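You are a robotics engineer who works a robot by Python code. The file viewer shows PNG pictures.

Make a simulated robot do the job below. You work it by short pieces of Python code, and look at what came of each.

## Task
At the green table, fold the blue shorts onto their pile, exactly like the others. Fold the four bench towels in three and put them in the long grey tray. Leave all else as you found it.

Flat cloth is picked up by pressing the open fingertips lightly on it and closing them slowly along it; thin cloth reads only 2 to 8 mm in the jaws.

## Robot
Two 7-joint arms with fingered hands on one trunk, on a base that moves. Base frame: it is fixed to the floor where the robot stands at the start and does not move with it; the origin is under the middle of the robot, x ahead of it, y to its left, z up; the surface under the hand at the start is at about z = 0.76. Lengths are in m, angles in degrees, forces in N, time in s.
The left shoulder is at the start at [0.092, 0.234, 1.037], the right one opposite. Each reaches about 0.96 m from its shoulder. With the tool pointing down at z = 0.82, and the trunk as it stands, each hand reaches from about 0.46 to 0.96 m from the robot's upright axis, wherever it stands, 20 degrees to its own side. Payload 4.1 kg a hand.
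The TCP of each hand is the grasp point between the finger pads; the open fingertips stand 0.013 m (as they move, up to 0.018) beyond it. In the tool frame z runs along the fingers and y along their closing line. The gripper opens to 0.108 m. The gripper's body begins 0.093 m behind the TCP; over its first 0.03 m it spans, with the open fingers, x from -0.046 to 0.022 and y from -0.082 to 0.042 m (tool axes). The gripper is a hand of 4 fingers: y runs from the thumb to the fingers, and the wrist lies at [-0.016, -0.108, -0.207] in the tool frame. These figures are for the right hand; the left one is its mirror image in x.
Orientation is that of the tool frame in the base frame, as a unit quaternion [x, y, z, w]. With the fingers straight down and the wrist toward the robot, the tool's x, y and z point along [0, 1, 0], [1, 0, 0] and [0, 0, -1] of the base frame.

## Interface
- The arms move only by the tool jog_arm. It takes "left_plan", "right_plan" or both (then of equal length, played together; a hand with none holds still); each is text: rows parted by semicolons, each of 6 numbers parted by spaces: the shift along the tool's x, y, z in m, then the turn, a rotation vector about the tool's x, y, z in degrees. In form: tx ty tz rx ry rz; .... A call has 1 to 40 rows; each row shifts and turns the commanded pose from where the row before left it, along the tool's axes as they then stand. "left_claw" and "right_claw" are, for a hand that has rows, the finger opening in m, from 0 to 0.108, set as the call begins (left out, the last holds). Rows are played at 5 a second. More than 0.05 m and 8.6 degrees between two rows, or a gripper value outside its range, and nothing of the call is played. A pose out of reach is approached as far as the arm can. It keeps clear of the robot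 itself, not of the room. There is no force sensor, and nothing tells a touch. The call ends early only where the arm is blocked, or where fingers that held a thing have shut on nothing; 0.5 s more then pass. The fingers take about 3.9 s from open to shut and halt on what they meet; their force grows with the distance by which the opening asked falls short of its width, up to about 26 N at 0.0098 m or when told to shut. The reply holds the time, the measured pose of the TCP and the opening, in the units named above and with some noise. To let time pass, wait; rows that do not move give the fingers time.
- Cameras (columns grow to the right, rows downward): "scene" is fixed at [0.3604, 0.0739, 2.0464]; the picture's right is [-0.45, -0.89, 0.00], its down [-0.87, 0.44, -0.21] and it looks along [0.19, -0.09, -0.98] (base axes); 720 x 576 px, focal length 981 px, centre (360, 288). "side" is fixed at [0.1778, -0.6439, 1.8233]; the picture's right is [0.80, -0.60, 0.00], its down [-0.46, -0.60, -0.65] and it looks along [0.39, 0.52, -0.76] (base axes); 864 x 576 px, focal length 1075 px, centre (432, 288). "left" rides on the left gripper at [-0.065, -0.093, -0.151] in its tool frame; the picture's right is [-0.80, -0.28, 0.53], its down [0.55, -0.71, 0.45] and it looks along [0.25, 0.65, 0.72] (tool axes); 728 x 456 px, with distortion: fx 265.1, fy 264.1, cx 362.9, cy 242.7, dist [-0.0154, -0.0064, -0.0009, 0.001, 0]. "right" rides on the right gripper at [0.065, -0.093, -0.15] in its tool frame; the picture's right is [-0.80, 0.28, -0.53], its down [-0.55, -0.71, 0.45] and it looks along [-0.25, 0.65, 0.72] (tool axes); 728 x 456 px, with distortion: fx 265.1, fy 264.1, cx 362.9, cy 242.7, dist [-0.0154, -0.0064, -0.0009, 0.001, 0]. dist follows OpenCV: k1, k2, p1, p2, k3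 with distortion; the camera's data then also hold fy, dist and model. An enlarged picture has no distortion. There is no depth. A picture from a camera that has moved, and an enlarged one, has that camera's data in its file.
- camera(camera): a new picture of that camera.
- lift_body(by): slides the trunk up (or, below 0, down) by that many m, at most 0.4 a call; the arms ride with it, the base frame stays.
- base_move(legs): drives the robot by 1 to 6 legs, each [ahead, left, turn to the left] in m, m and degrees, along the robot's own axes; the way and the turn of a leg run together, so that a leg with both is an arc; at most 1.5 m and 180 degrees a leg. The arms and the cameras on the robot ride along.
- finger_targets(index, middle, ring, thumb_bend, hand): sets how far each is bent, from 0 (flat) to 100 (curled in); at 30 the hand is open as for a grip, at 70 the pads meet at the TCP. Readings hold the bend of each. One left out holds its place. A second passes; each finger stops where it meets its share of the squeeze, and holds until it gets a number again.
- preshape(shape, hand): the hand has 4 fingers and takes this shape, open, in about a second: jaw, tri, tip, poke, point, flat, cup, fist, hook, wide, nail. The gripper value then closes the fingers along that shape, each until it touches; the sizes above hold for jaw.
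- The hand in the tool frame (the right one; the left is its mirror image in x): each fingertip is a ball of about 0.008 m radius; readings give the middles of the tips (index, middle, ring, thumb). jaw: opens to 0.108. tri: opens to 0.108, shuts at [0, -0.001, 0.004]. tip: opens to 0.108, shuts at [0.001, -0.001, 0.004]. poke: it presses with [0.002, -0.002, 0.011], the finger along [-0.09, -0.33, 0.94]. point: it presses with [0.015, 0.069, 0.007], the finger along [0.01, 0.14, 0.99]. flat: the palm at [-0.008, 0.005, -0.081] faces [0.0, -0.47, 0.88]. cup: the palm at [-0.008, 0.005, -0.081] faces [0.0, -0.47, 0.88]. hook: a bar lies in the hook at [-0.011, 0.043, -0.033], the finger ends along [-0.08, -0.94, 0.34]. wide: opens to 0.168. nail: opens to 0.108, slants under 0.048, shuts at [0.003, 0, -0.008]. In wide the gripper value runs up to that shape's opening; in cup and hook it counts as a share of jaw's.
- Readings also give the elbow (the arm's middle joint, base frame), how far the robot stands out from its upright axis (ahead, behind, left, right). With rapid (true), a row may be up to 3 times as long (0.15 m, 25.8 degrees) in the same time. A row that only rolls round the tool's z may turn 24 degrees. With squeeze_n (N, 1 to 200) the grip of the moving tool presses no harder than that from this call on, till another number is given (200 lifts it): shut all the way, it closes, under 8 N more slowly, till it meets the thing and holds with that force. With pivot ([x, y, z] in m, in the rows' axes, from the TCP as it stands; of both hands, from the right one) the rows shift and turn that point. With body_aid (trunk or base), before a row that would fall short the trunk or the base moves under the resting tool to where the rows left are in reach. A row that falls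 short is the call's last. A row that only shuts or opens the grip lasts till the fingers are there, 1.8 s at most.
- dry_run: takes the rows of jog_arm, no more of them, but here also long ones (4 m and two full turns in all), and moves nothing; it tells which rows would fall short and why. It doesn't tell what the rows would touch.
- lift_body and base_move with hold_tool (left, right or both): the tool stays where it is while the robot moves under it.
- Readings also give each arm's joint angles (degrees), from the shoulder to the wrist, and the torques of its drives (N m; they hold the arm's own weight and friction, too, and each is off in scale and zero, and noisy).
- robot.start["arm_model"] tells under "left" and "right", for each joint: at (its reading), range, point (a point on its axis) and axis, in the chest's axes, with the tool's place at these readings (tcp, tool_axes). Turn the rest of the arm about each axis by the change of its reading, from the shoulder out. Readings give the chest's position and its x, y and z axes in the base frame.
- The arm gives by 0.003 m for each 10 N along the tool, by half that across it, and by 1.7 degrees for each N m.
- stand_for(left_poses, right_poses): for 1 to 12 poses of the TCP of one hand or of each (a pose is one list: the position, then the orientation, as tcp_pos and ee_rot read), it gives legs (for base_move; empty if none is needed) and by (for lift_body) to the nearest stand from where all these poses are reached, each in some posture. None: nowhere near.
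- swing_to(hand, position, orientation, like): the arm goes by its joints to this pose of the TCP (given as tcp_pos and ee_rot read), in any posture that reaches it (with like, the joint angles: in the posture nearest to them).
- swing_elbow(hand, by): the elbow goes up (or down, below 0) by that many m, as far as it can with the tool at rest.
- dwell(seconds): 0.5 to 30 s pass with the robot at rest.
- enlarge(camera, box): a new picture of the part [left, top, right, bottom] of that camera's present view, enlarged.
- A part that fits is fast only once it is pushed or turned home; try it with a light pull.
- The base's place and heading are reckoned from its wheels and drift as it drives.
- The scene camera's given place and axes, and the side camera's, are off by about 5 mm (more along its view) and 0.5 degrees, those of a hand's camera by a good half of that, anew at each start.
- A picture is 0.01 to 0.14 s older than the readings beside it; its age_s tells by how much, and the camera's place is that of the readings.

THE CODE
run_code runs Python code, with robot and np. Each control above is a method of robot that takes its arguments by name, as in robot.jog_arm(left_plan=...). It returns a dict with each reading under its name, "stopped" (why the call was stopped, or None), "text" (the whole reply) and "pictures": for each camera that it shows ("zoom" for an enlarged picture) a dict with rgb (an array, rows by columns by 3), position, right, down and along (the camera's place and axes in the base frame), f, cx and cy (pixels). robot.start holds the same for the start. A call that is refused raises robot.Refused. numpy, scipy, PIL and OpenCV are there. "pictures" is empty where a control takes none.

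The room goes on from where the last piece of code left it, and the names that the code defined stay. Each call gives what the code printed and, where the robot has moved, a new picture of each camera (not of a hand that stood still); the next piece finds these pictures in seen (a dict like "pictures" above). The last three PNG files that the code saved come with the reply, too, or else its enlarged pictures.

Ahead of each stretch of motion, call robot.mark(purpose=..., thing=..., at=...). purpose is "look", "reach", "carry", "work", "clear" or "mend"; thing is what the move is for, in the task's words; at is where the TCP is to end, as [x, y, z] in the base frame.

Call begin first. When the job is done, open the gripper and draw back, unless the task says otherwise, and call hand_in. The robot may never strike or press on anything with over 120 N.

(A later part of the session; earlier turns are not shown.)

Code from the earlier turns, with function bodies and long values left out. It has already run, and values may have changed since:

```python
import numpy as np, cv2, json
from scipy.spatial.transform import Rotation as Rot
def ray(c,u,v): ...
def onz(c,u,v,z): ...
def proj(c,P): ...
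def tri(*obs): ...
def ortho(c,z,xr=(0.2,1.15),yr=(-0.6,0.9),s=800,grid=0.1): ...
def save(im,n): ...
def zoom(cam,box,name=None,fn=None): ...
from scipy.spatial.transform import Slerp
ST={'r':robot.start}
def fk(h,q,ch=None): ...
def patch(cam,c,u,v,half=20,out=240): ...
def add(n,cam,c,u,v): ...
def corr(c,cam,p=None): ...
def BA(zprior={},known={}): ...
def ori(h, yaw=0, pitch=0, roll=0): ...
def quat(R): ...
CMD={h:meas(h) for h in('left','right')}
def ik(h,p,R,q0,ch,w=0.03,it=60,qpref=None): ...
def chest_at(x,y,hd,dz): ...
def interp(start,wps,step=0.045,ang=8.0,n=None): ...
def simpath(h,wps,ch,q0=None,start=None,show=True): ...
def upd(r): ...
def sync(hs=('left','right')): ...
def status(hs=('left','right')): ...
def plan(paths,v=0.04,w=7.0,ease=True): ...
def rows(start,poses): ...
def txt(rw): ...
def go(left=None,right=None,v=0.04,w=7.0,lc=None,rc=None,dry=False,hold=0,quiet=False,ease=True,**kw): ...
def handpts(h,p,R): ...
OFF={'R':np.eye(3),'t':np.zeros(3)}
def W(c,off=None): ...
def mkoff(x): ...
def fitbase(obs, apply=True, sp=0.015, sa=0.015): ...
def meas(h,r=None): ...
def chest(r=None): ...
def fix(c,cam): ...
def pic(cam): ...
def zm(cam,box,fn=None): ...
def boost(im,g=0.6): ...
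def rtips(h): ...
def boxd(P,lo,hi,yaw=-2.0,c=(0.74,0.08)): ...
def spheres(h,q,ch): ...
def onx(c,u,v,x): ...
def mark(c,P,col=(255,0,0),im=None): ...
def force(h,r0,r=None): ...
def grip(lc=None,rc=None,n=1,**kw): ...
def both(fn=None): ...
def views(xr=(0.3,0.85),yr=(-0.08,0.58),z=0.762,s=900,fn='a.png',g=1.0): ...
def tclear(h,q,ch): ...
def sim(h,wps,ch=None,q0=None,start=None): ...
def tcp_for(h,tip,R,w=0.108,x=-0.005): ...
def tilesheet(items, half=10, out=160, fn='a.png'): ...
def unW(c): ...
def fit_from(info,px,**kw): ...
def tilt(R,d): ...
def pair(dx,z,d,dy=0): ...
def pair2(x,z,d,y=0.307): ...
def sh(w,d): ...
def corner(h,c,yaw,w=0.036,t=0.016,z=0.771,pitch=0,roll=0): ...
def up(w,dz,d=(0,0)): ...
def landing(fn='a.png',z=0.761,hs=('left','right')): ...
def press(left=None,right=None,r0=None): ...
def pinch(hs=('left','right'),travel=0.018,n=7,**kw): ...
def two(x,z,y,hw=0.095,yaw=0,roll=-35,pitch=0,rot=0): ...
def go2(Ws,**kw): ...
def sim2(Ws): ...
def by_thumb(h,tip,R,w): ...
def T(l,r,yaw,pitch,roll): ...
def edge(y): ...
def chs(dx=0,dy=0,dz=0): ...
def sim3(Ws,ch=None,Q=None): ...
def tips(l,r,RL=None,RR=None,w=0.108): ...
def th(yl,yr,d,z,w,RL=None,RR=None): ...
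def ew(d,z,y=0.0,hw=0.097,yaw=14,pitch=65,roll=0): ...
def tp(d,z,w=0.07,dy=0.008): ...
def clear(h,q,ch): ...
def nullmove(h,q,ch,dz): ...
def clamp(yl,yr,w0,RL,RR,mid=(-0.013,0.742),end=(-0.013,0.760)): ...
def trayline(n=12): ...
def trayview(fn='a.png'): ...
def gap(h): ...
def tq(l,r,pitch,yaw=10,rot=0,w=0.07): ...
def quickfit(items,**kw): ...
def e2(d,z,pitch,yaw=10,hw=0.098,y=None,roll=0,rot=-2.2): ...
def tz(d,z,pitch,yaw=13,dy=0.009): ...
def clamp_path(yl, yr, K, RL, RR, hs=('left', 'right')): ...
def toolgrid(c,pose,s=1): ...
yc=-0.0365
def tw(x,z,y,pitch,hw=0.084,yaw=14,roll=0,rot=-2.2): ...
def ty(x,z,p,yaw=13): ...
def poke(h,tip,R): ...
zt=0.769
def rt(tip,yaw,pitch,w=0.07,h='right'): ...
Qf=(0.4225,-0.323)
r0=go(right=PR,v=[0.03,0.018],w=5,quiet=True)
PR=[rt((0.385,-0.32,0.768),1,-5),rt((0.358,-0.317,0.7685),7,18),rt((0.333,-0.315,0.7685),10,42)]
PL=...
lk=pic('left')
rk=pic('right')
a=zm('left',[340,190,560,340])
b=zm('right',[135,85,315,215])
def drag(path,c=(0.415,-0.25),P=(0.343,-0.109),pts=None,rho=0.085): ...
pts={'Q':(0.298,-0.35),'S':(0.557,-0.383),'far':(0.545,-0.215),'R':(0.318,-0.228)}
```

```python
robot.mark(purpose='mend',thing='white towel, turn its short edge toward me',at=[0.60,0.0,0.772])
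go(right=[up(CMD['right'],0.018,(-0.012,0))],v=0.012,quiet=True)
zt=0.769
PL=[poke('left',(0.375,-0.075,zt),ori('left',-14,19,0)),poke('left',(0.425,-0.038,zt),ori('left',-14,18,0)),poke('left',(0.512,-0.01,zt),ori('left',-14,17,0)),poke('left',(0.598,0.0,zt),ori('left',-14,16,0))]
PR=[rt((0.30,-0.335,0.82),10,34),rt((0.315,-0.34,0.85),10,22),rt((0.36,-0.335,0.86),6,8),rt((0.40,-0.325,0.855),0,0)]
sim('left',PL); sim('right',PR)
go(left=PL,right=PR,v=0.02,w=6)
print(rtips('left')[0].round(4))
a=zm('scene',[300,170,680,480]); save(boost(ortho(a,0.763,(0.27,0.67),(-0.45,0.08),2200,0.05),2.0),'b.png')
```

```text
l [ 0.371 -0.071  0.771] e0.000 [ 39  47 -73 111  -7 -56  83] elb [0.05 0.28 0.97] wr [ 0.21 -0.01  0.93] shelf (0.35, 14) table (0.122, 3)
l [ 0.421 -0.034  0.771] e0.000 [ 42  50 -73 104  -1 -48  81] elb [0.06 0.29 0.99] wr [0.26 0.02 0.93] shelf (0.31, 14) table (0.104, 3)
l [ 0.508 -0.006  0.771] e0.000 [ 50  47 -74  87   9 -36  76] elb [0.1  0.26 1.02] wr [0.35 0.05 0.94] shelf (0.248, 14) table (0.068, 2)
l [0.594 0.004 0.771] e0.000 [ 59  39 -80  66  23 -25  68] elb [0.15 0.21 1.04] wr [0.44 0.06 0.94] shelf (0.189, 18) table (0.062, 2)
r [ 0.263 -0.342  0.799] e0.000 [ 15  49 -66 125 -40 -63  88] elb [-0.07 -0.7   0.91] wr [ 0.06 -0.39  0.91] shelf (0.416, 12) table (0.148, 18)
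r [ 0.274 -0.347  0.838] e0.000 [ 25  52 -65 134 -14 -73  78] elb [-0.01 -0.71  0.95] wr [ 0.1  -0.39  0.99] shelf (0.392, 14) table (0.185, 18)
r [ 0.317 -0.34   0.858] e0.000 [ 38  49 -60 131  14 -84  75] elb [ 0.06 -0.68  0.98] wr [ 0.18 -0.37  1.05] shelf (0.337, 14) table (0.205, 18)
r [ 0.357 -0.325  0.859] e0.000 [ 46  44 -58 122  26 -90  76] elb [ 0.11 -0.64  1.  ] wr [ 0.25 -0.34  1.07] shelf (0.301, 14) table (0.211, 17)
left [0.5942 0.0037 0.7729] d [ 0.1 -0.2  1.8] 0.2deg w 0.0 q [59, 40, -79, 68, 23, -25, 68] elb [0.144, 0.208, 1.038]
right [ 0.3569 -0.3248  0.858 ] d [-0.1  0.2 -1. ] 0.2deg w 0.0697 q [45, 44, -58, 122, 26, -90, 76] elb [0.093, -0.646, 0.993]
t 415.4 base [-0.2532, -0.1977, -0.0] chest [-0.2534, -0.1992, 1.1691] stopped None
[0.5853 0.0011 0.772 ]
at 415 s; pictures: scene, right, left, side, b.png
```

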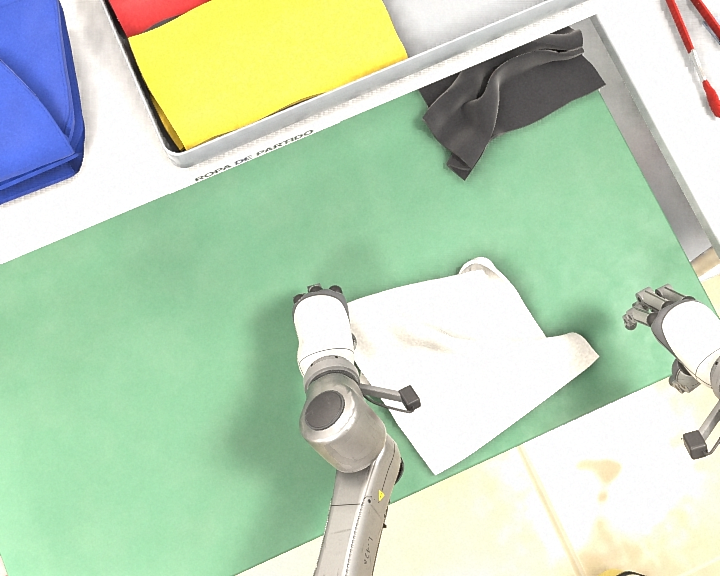

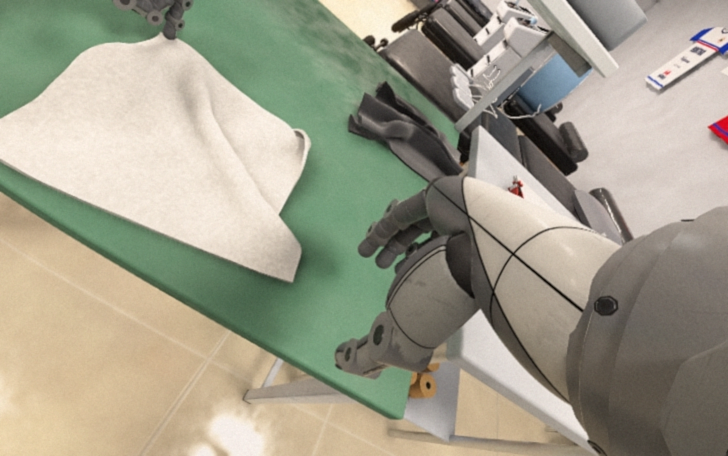

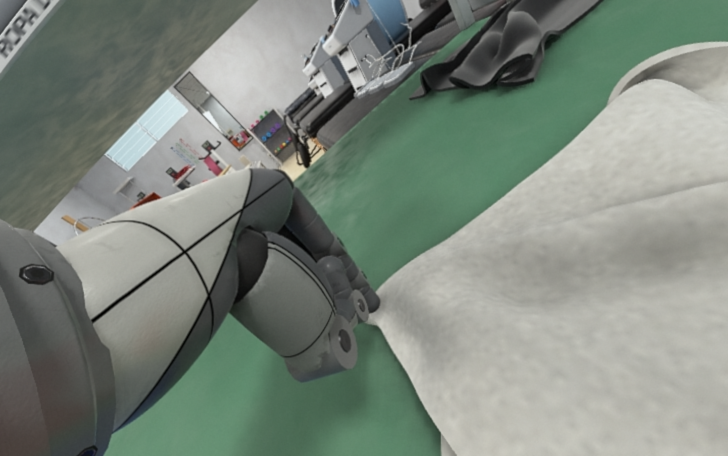

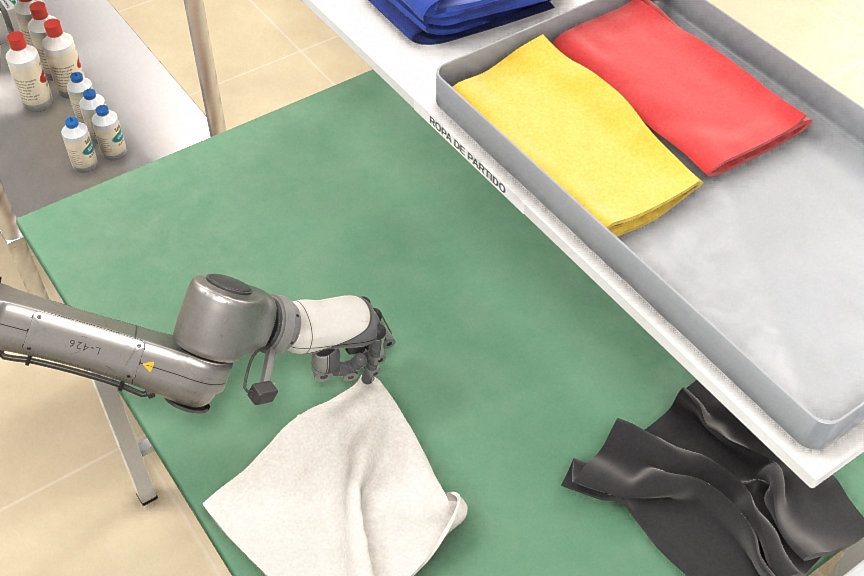

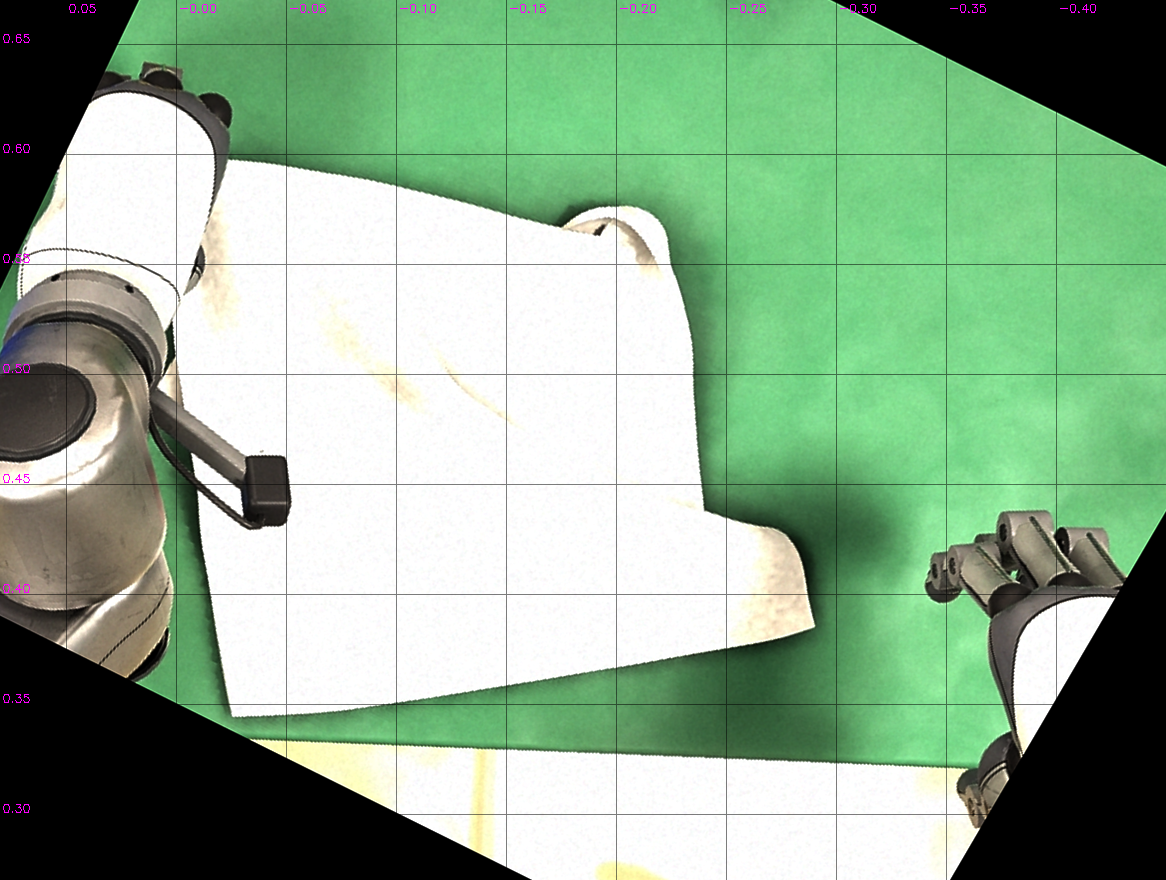

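```python
status()
print(OFF, yc)
sc,sd=views((0.25,1.0),(-0.55,0.15),s=1000,g=1.6)
save(sc['rgb'],'b.png'); save(sd['rgb'],'c.png')
```

```text
left [0.5942 0.0037 0.7729] d [ 0.1 -0.2  1.8] 0.2deg w 0.0 q [59, 40, -79, 68, 23, -25, 68] elb [0.144, 0.208, 1.038]
right [ 0.3569 -0.3248  0.858 ] d [-0.1  0.2 -1. ] 0.2deg w 0.0697 q [45, 44, -58, 122, 26, -90, 76] elb [0.093, -0.646, 0.993]
t 415.4 base [-0.2532, -0.1977, -0.0] chest [-0.2534, -0.1992, 1.1691] stopped None
{'R': array([[ 0.99996819, -0.0079767 ,  0.        ],
       [ 0.0079767 ,  0.99996819,  0.        ],
       [ 0.        ,  0.        ,  1.        ]]), 't': array([0.00646426, 0.00248966, 0.        ])} -0.0365
at 415 s; pictures: a.png, b.png, c.png
```

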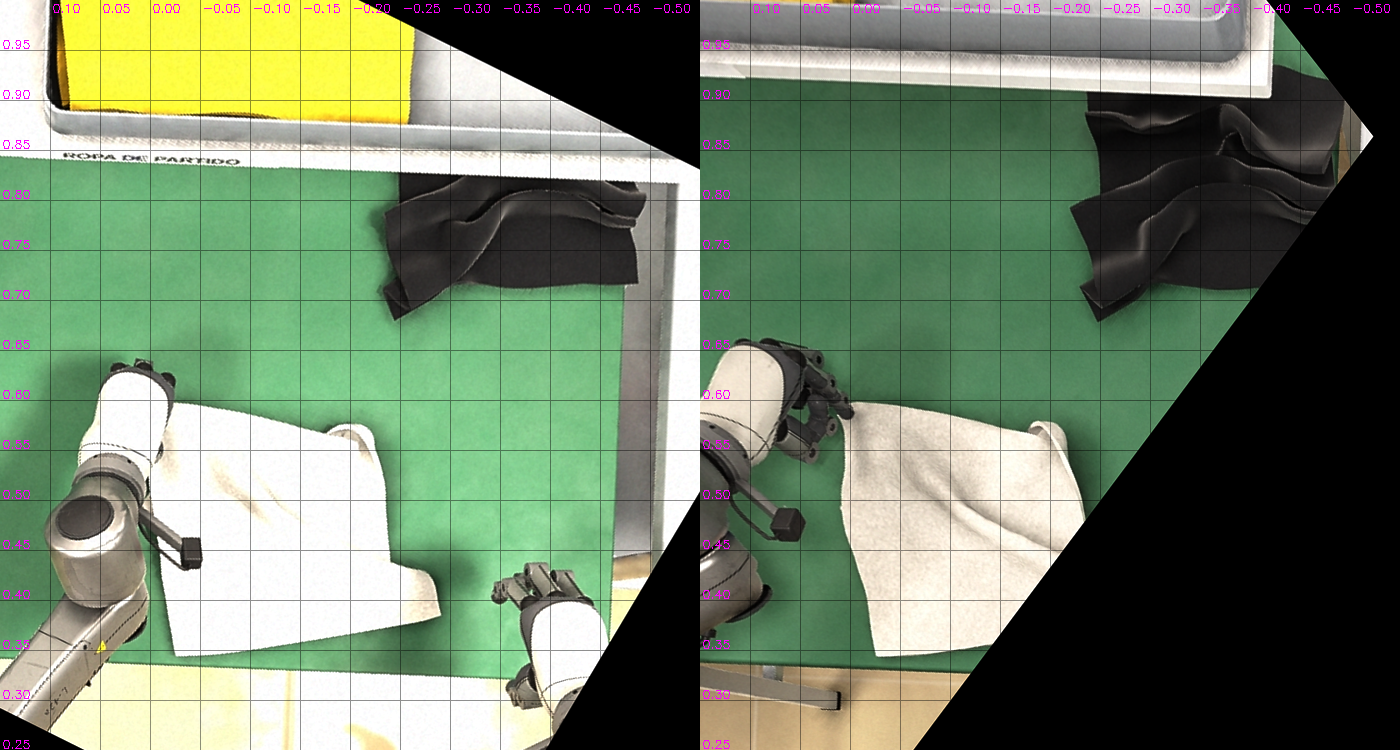

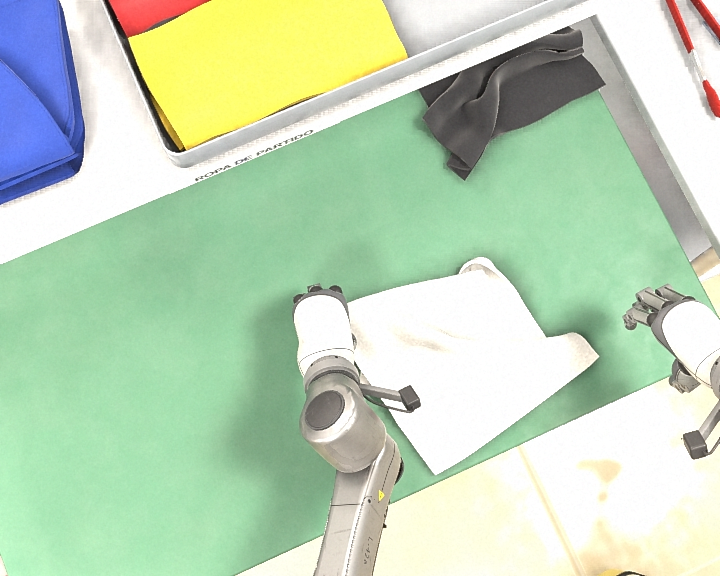

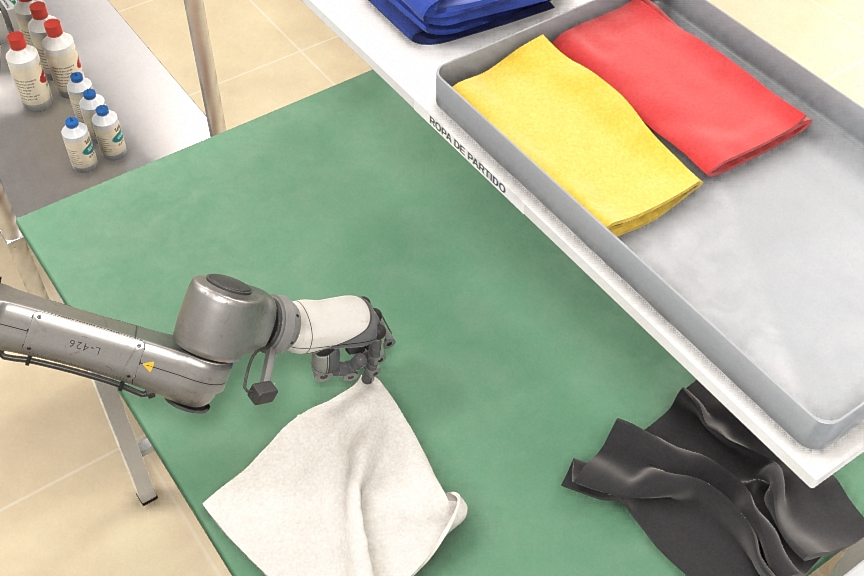

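```python
z=zm('scene',[440,240,640,400]); save(boost(z['rgb'],2.2),'a.png')
c=pic('right'); save(boost(c['rgb'],1.5),'b.png')
z2=zm('side',[300,400,564,576]); save(boost(z2['rgb'],1.5),'c.png')
```

```text
at 415 s; pictures: a.png, b.png, c.png
```

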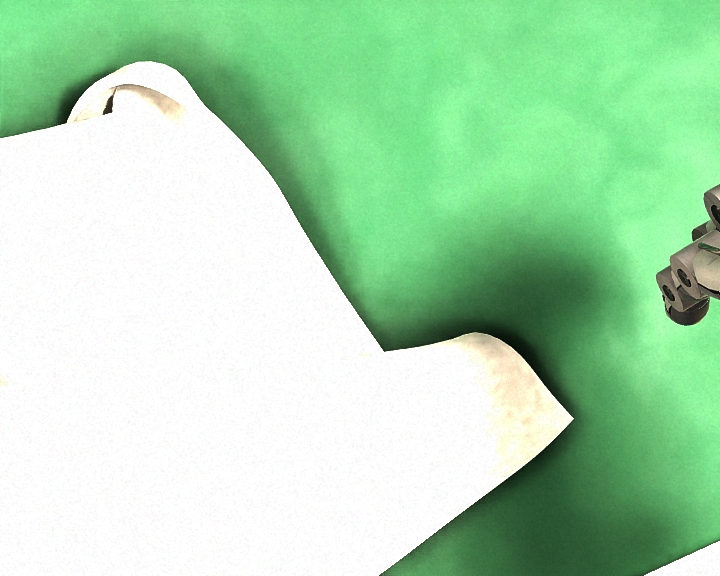

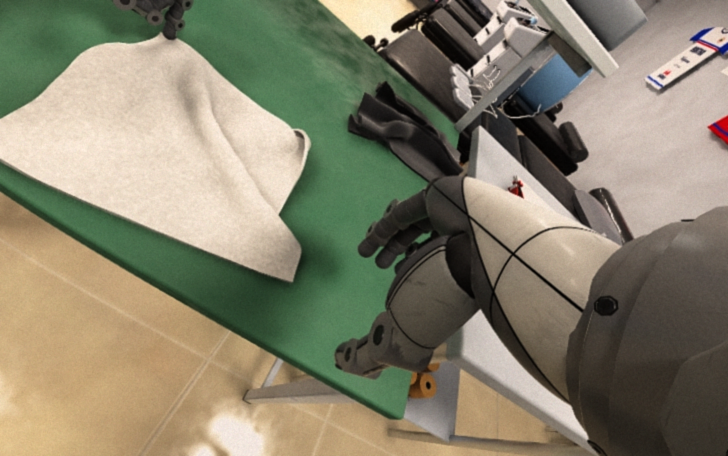

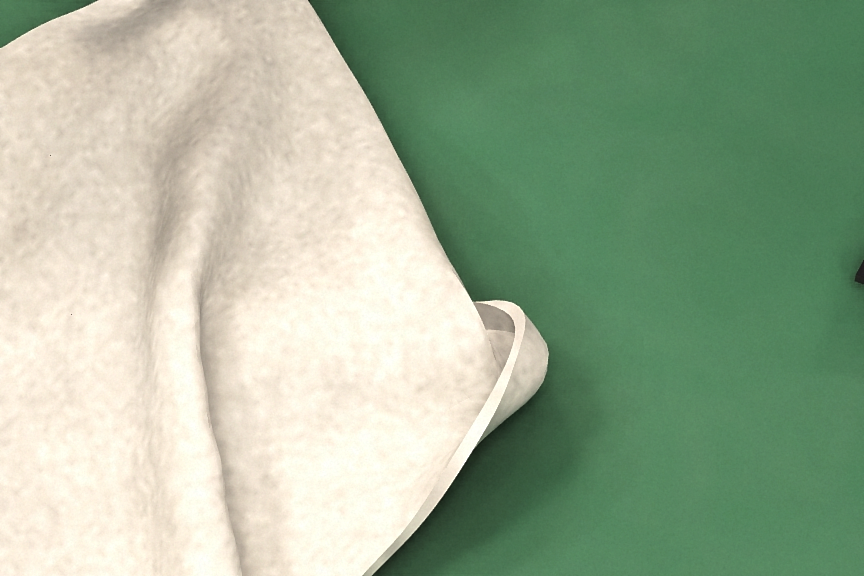

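```python
Q_=np.array([0.344,-0.025]); S_=np.array([0.385,-0.290]); u_=(Q_-S_)/np.linalg.norm(Q_-S_); n_=np.array([u_[1],-u_[0]])
Pl=Q_-0.035*u_+0.034*n_; Pr=S_+0.036*u_+0.033*n_; print(Pl,Pr,np.linalg.norm(Pl-Pr))
H=tq((*Pl,0.83),(*Pr,0.83),-3,yaw=10,rot=4)
p,R=CMD['left']
L=[(p+np.array([-0.004,0,0.035]),R),((0.50,-0.015,0.85),Rot.from_matrix(R).as_matrix()),H[0]]
L[1]=(L[1][0],Slerp([0,1],Rot.from_matrix([R,H[0][1]]))(0.4).as_matrix())
pr,Rr=CMD['right']
Rw=[(pr,Rr),(pr*0.6+H[1][0]*0.4,Slerp([0,1],Rot.from_matrix([Rr,H[1][1]]))(0.4).as_matrix()),H[1]]
go(left=L,right=Rw,dry=True)
print(sim3(list(zip(L,Rw))))
```

```text
[ 0.38295165 -0.05438994] [ 0.41210766 -0.24937766] 0.19715547752039309
9 rows every row is in reach
left fingertips at the last pose, as now bent (base frame): [[0.326, -0.058, 0.837], [0.334, -0.045, 0.886], [0.334, -0.028, 0.895], [0.333, -0.061, 0.88]]
right fingertips at the last pose, as now bent (base frame): [[0.401, -0.246, 0.829], [0.406, -0.265, 0.829], [0.41, -0.282, 0.833], [0.321, -0.28, 0.834]]
l [0.59  0.004 0.806] e0.000 [ 61  43 -80  72  26 -28  67] elb [0.15 0.22 1.06] wr [0.44 0.06 0.98] shelf (0.168, 18) table (0.086, 2)
l [ 0.5   -0.015  0.85 ] e0.000 [ 64  52 -81  98  31 -48  73] elb [0.14 0.27 1.1 ] wr [0.37 0.03 1.04] shelf (0.174, 18) table (0.112, 2)
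l [ 0.34  -0.05   0.836] e0.000 [ 62  55 -83 123  33 -71  86] elb [0.12 0.29 1.1 ] wr [ 0.25 -0.02  1.05] shelf (0.216, 14) table (0.178, 2)
r [ 0.357 -0.325  0.859] e0.000 [ 45  44 -58 122  26 -90  76] elb [ 0.11 -0.64  0.99] wr [ 0.25 -0.34  1.07] shelf (0.301, 14) table (0.211, 17)
r [ 0.362 -0.299  0.85 ] e0.000 [ 47  41 -60 119  28 -87  72] elb [ 0.12 -0.63  0.99] wr [ 0.26 -0.32  1.06] shelf (0.298, 14) table (0.201, 17)
r [ 0.371 -0.26   0.836] e0.000 [ 50  38 -62 114  31 -81  65] elb [ 0.13 -0.6   0.99] wr [ 0.28 -0.3   1.05] shelf (0.296, 14) table (0.186, 18)
{'left': array([ 61.85931828,  55.48339812, -82.58634753, 123.39863112,
        33.08254242, -70.93453212,  86.38352532]), 'right': array([ 49.89140814,  37.87829121, -61.65067713, 113.8880445 ,
        31.28730836, -81.46653329,  65.18619961])}
at 415 s; pictures: scene, side
```

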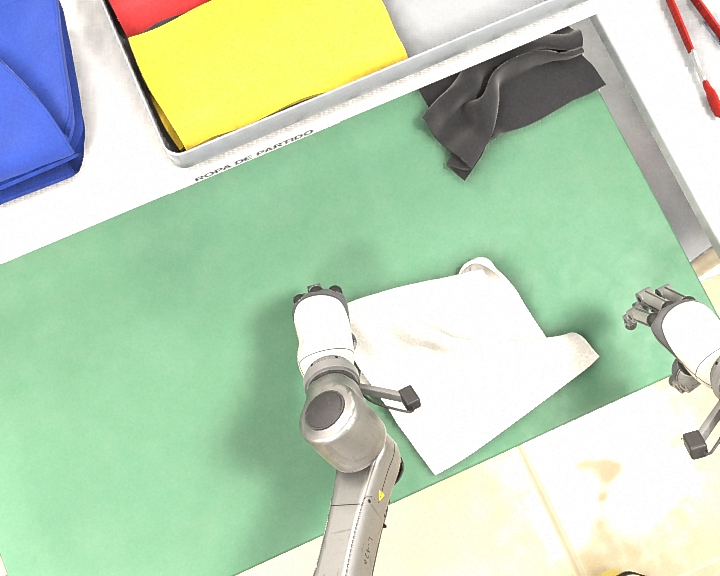

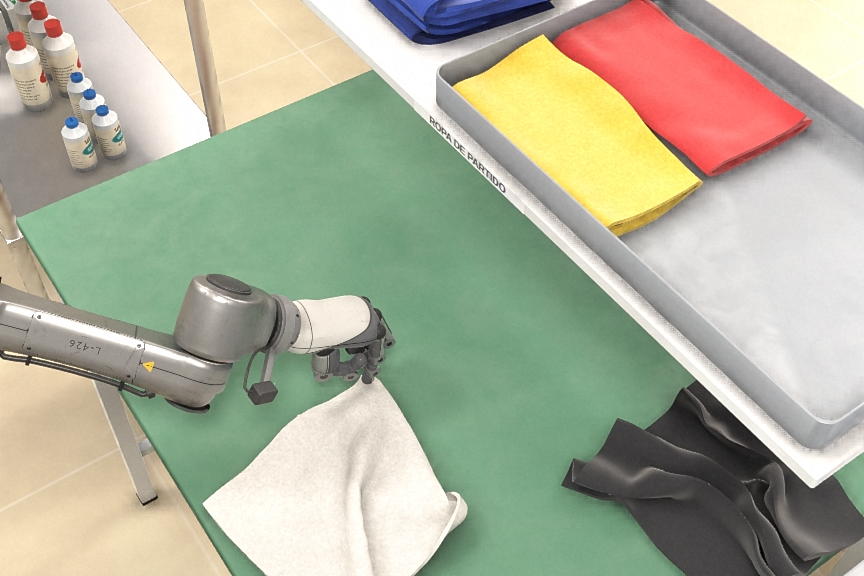

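```python
robot.mark(purpose='reach',thing='white towel, short edge',at=[float(v) for v in H[0][0]])
go(left=L,right=Rw,v=0.04)
r=upd(robot.preshape(shape='jaw',hand='left')); status()
sc,sd=views((0.25,0.7),(-0.45,0.1),s=1200,g=1.6)
```

```text
left [ 0.3412 -0.0494  0.8356] d [ 0.7  0.5 -0.6] 0.1deg w 0.0 q [63, 56, -84, 124, 33, -70, 88] elb [0.115, 0.286, 1.109]
right [ 0.3709 -0.2597  0.8351] d [ 0.2  0.  -1.1] 0.2deg w 0.0697 q [50, 38, -61, 114, 31, -82, 65] elb [0.12, -0.606, 0.992]
t 418.2 base [-0.2532, -0.1977, -0.0] chest [-0.2526, -0.1986, 1.1691] stopped None
left [ 0.3412 -0.0494  0.8354] d [ 0.7  0.5 -0.8] 0.1deg w 0.1036 q [63, 56, -84, 124, 33, -70, 88] elb [0.115, 0.286, 1.109]
right [ 0.3707 -0.2598  0.8351] d [ 0.  -0.1 -1.1] 0.2deg w 0.0697 q [50, 38, -61, 115, 31, -82, 65] elb [0.12, -0.606, 0.992]
t 419.1 base [-0.2532, -0.1977, -0.0] chest [-0.2526, -0.1986, 1.1691] stopped None
at 419 s; pictures: scene, right, left, side, a.png
```

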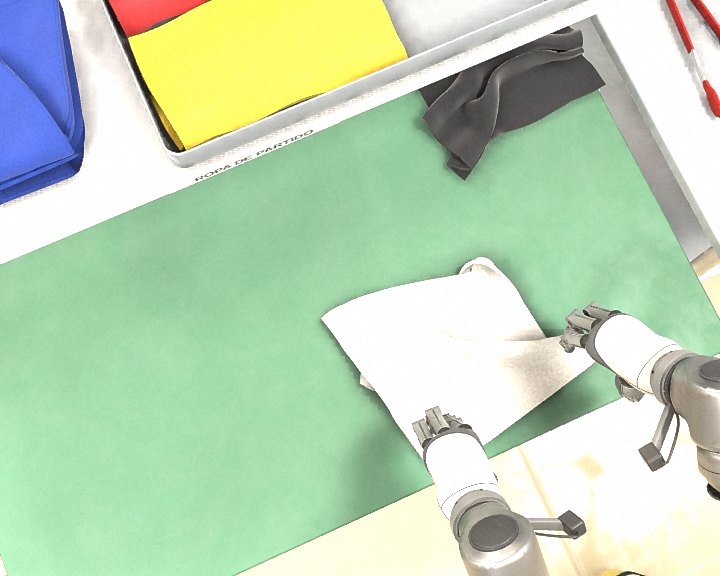

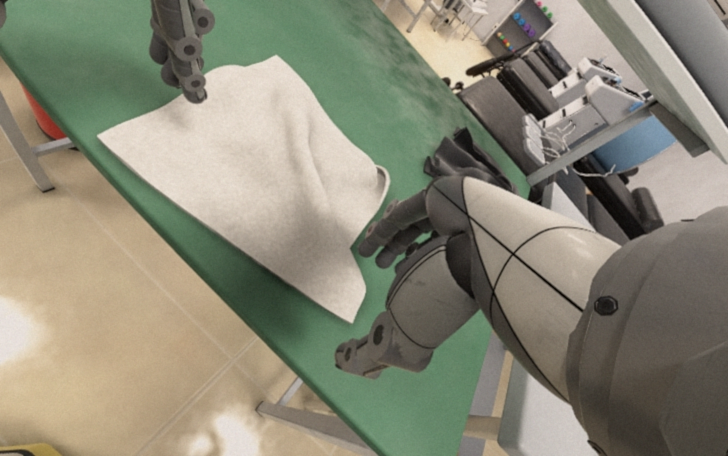

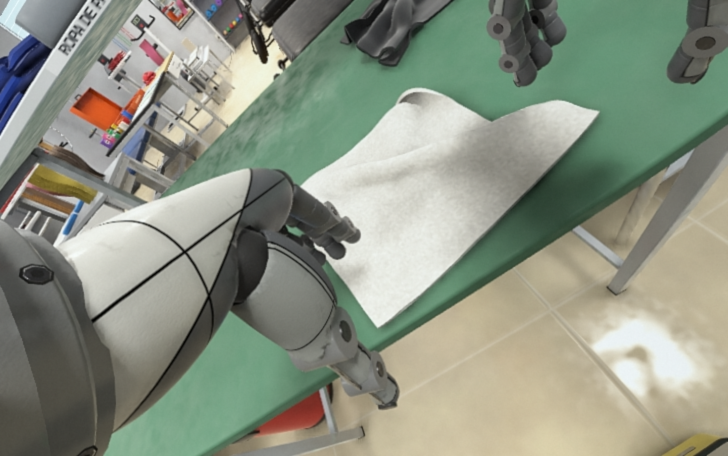

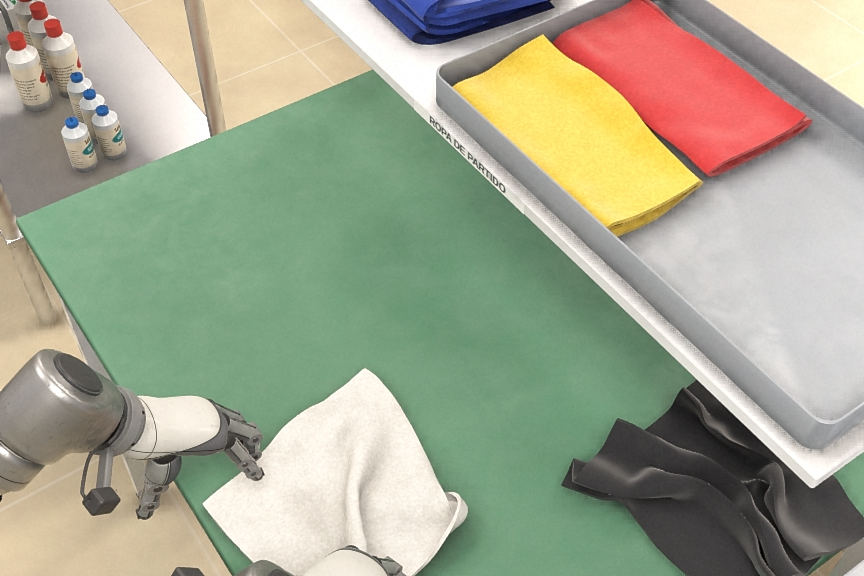

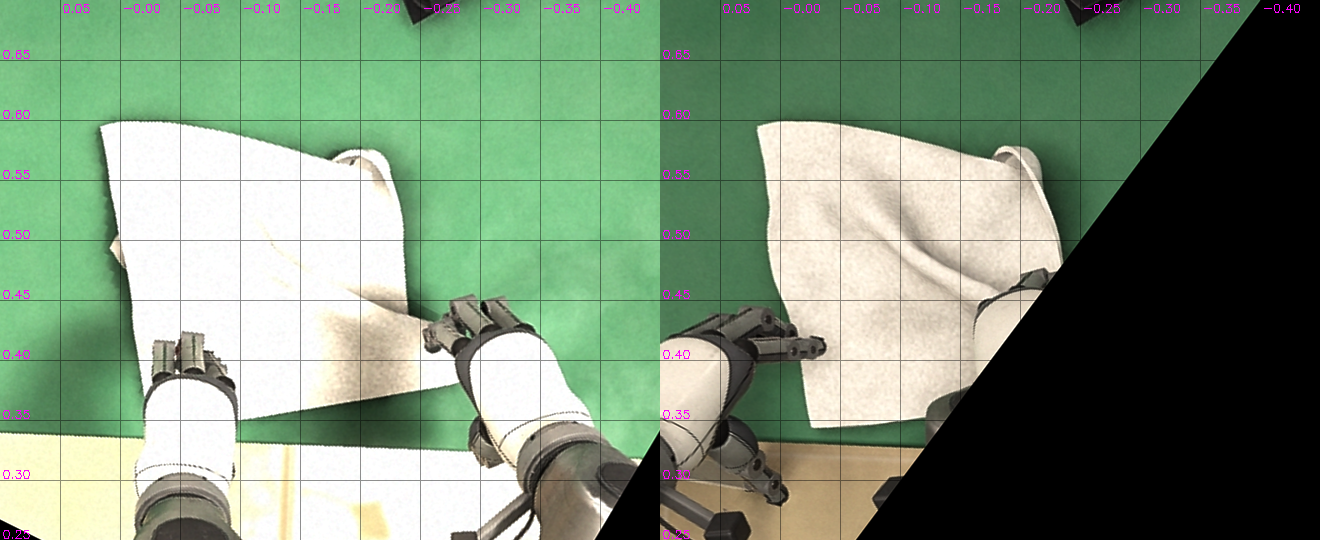

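```python
cl=pic('left'); cr=pic('right')
print('S',tri((cl,599,111),(cr,353,322)),'Q',tri((cl,378,327),(cr,97,135)))
print('ridge end',tri((cl,560,100),(cr,366,287)))
print('notch',tri((cl,493,121),(cr,351,248)))
print('far',tri((cr,276,55),(sd,365,368)), 'loop',tri((cl,410,90),(cr,380,166)))
z=zm('left',[380,50,640,250]); save(z['rgb'],'a.png')
z=zm('right',[200,140,440,340]); save(z['rgb'],'b.png')
```

```text
S (array([ 0.3873, -0.2882,  0.7629]), [0.0008, 0.0008]) Q (array([ 0.3474, -0.0238,  0.7653]), [0.0002, 0.0002])
ridge end (array([ 0.4153, -0.2745,  0.7767]), [0.0032, 0.0032])
notch (array([ 0.4547, -0.2381,  0.7618]), [0.0013, 0.0013])
far (array([0.5914, 0.0152, 0.7708]), [0.0012, 0.0012]) loop (array([ 0.5231, -0.1957,  0.8143]), [0.0015, 0.0015])
at 419 s; pictures: a.png, b.png
```

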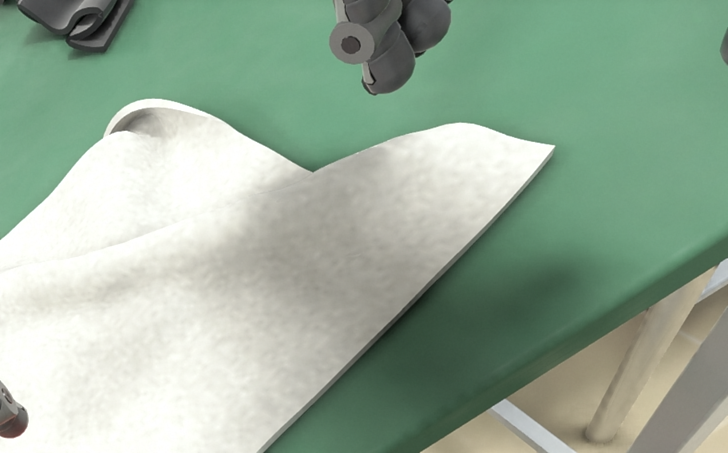

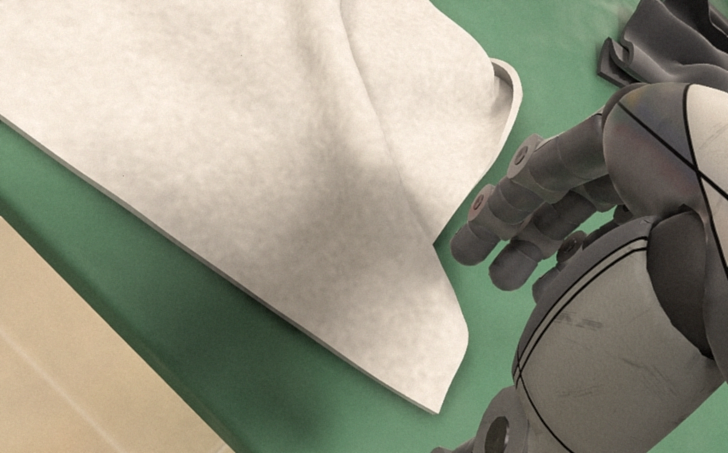

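```python
Pl=np.array([0.385,-0.054]); Pr=np.array([0.410,-0.248])
A=tq((*Pl,0.795),(*Pr,0.795),-5,yaw=10,rot=4); B=tq((*Pl,0.769),(*Pr,0.769),-6,yaw=10,rot=4)
go2([A],v=0.012,lc=0.07,quiet=True); r0=ST['r']
press(B[0],B[1],r0); status()
```

```text
left d [1.3 0.4 1.4] tips z [0.7713 0.7706 0.775  0.781 ] [-0.2  1.   6.5]
right d [0.4 0.5 2.9] tips z [0.7722 0.7722 0.7764 0.7817] [0.9 0.9 7.3]
left [ 0.3442 -0.0492  0.7789] d [1.3 0.4 1.4] 0.4deg w 0.068 q [59, 52, -85, 117, 31, -67, 86] elb [0.114, 0.275, 1.076]
right [ 0.3694 -0.2577  0.7804] d [0.4 0.5 2.9] 0.5deg w 0.0693 q [47, 36, -64, 109, 29, -78, 64] elb [0.111, -0.597, 0.972]
t 421.7 base [-0.2532, -0.1977, -0.0] chest [-0.2542, -0.1985, 1.1694] stopped None
at 422 s; pictures: scene, right, left, side
```

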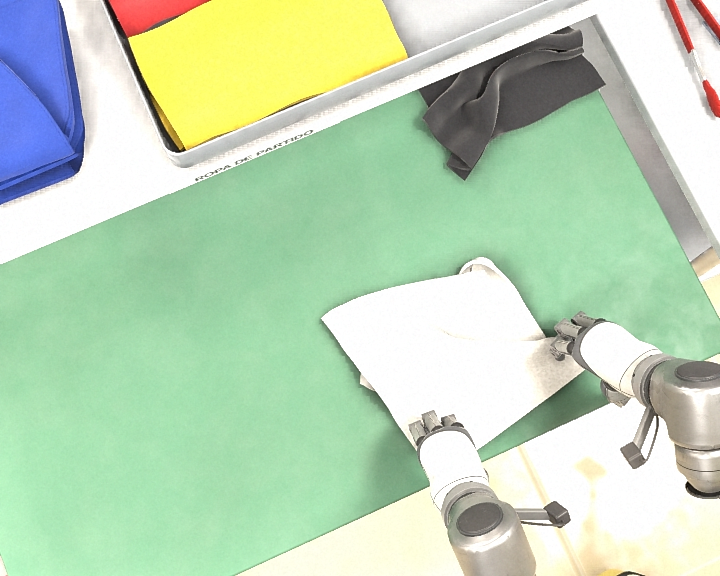

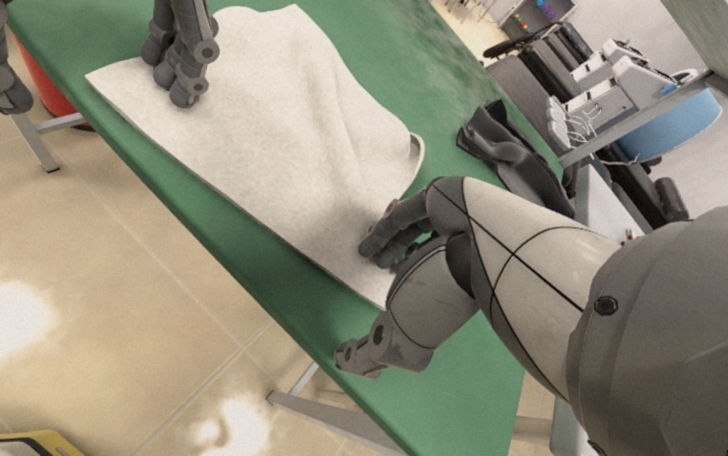

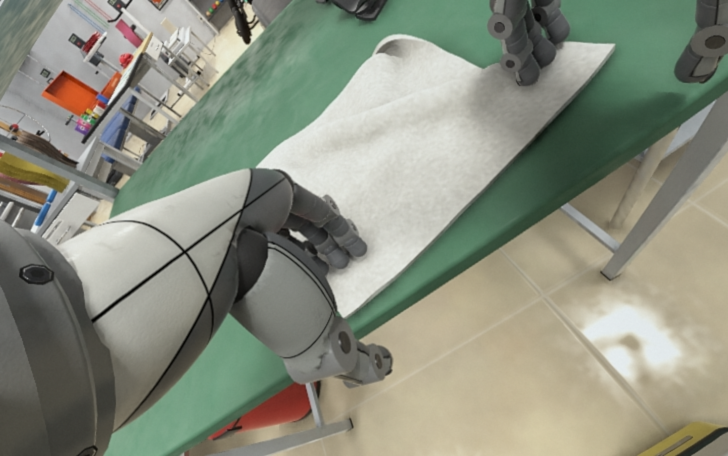

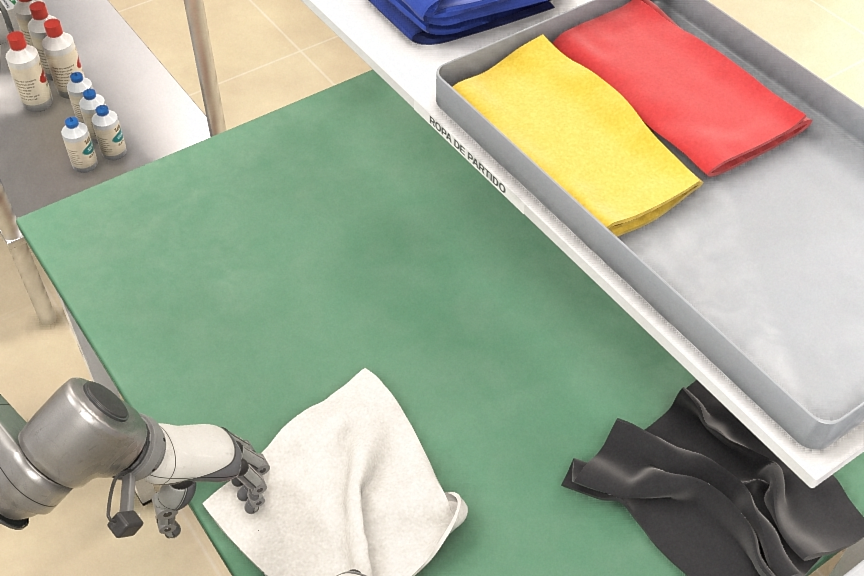

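```python
cl=pic('left'); cr=pic('right')
Sx=onz(cl,616,43,0.764); Qx=onz(cr,85,76,0.764); print(Sx,Qx)
u_=(Qx-Sx)[:2]/np.linalg.norm((Qx-Sx)[:2]); n_=np.array([u_[1],-u_[0]])
print('left behind',(Pl-Qx[:2])@n_,'side',(Qx[:2]-Pl)@u_,'right behind',(Pr-Sx[:2])@n_,'side',(Pr-Sx[:2])@u_)
yl,yr=-0.054,-0.2495
Ws=[tq((0.375,yl,0.7685),(0.388,-0.2485,0.769),1,yaw=10,rot=2.2),
    tq((0.363,yl,0.768),(0.364,-0.249,0.7685),16,yaw=11,rot=0),
    tq((edge(yl)+0.010,yl,0.768),(edge(yr)+0.008,yr,0.768),42,yaw=12,rot=-2.2)]
sim3(Ws)
for w in Ws: print([ (w[i][0]+w[i][1]@np.array([0,-0.043,0.003])).round(3) for i in (0,1)])
```

```text
[ 0.38623101 -0.28943503  0.764     ] [ 0.34773054 -0.0230106   0.764     ]
left behind 0.032454132781945 side 0.03600118337595131 right behind 0.02945077388523362 side 0.037609557358175644
l [ 0.332 -0.048  0.772] e0.000 [ 54  53 -86 119  18 -66  89] elb [0.1  0.29 1.06] wr [ 0.22 -0.02  0.98] shelf (0.376, 14) table (0.124, 18)
l [ 0.321 -0.046  0.76 ] e0.000 [ 44  54 -86 119  -9 -62  96] elb [0.06 0.31 1.01] wr [0.17 0.   0.93] shelf (0.386, 14) table (0.119, 18)
l [ 0.31  -0.046  0.742] e0.000 [ 28  51 -81 105 -57 -55 118] elb [-0.01  0.31  0.95] wr [0.1  0.02 0.82] shelf (0.405, 14) table (0.112, 18)
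r [ 0.346 -0.258  0.772] e0.000 [ 42  36 -66 113  17 -77  70] elb [ 0.1  -0.6   0.95] wr [ 0.24 -0.3   0.98] shelf (0.336, 18) table (0.125, 17)
r [ 0.322 -0.257  0.76 ] e0.000 [ 32  36 -70 115  -9 -72  77] elb [ 0.04 -0.62  0.91] wr [ 0.17 -0.3   0.93] shelf (0.358, 14) table (0.12, 18)
r [ 0.3   -0.255  0.742] e0.000 [ 20  34 -72 103 -55 -61  99] elb [-0.03 -0.62  0.86] wr [ 0.09 -0.31  0.82] shelf (0.388, 14) table (0.113, 18)
[array([ 0.29 , -0.042,  0.768]), array([ 0.304, -0.267,  0.768])]
[array([ 0.282, -0.038,  0.745]), array([ 0.283, -0.265,  0.746])]
[array([ 0.281, -0.038,  0.711]), array([ 0.271, -0.26 ,  0.711])]
at 422 s; pictures: none, as the robot has not moved
```

```python
Ws[2]=tq((edge(yl)+0.010,yl,0.768),(edge(yr)+0.007,yr,0.768),42,yaw=12,rot=-2.2)
robot.mark(purpose='work',thing='white towel, slide its edge over the table front',at=[float(v) for v in Ws[-1][0][0]])
go2(Ws,v=0.014,w=5.5)
for h in('left','right'): print(rtips(h).round(3))
sc,sd=views((0.25,0.7),(-0.45,0.1),s=1200,g=1.6)
```

```text
left [ 0.3115 -0.0458  0.7435] d [ 1.1 -0.3  1.3] 0.5deg w 0.0701 q [28, 52, -82, 105, -58, -56, 118] elb [-0.0159, 0.308, 0.95]
right [ 0.2995 -0.2552  0.7439] d [0.1 0.2 1.7] 0.2deg w 0.0707 q [20, 34, -72, 104, -55, -62, 99] elb [-0.042, -0.622, 0.863]
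t 424.4 base [-0.2532, -0.1977, -0.0] chest [-0.2552, -0.1986, 1.1694] stopped None
[[ 0.344 -0.062  0.769]
 [ 0.348 -0.045  0.77 ]
 [ 0.349 -0.026  0.773]
 [ 0.283 -0.033  0.713]]
[[ 0.332 -0.24   0.77 ]
 [ 0.335 -0.259  0.77 ]
 [ 0.335 -0.278  0.772]
 [ 0.271 -0.265  0.713]]
at 424 s; pictures: scene, right, left, side, a.png
```

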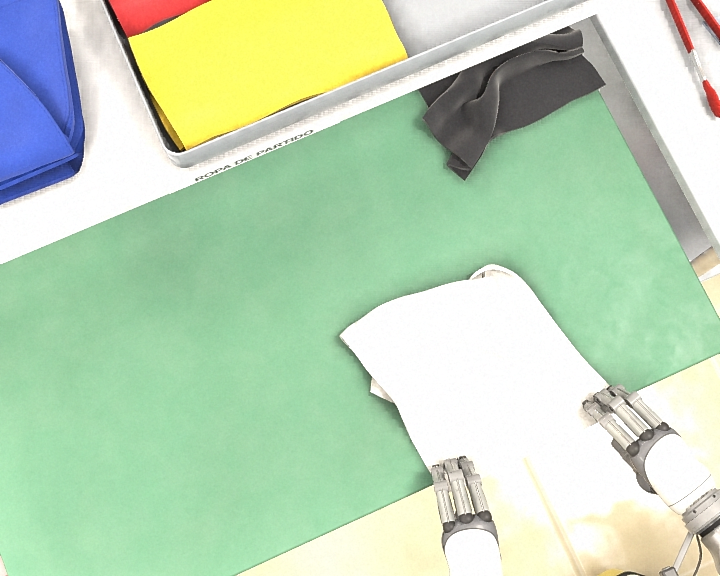

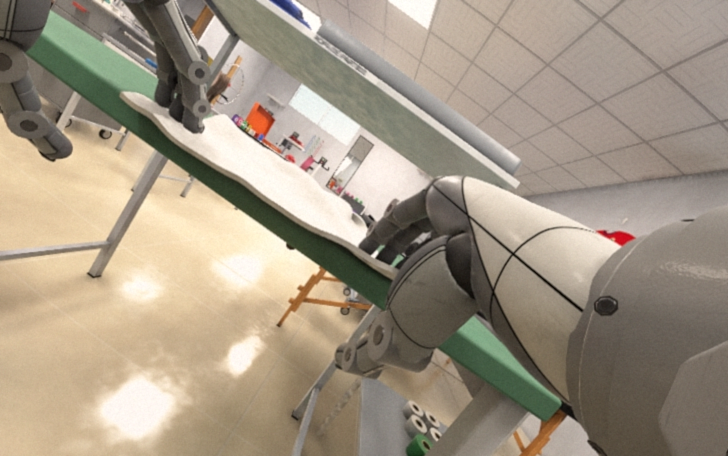

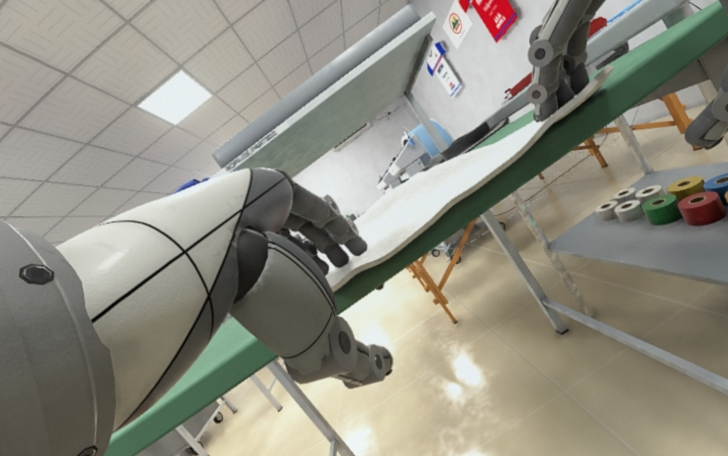

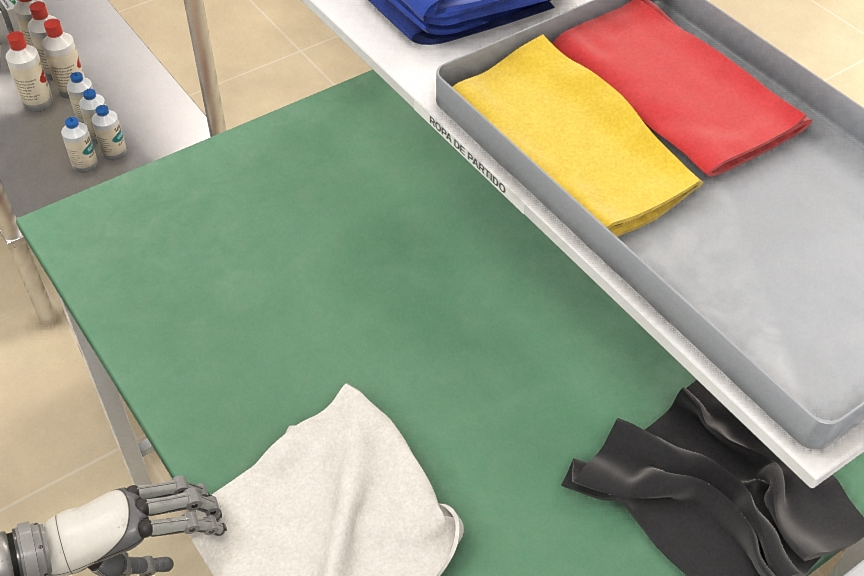

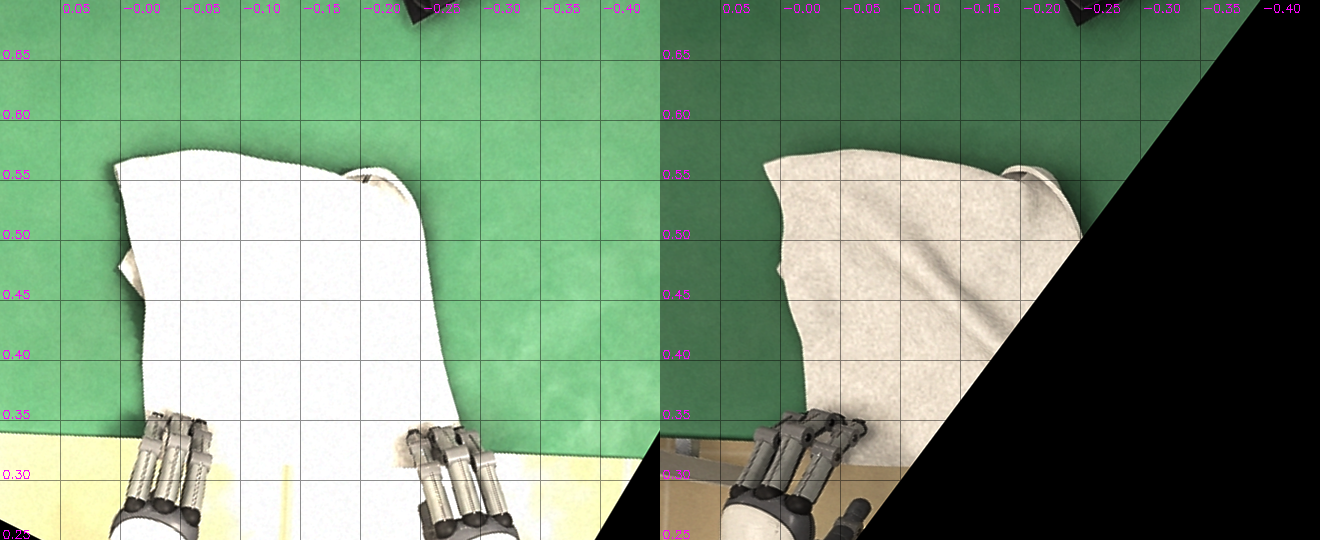

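```python
zr=zm('right',[90,50,290,210]); zl=zm('left',[470,30,670,190])
save(zr['rgb'],'a.png'); save(zl['rgb'],'b.png')
zs=zm('scene',[400,370,660,540]); 
im=np.hstack([boost(ortho(zs,0.762,(0.27,0.37),(-0.33,0.02),2400,0.05),4.0)]); save(im,'c.png')
```

```text
at 424 s; pictures: a.png, b.png, c.png
```

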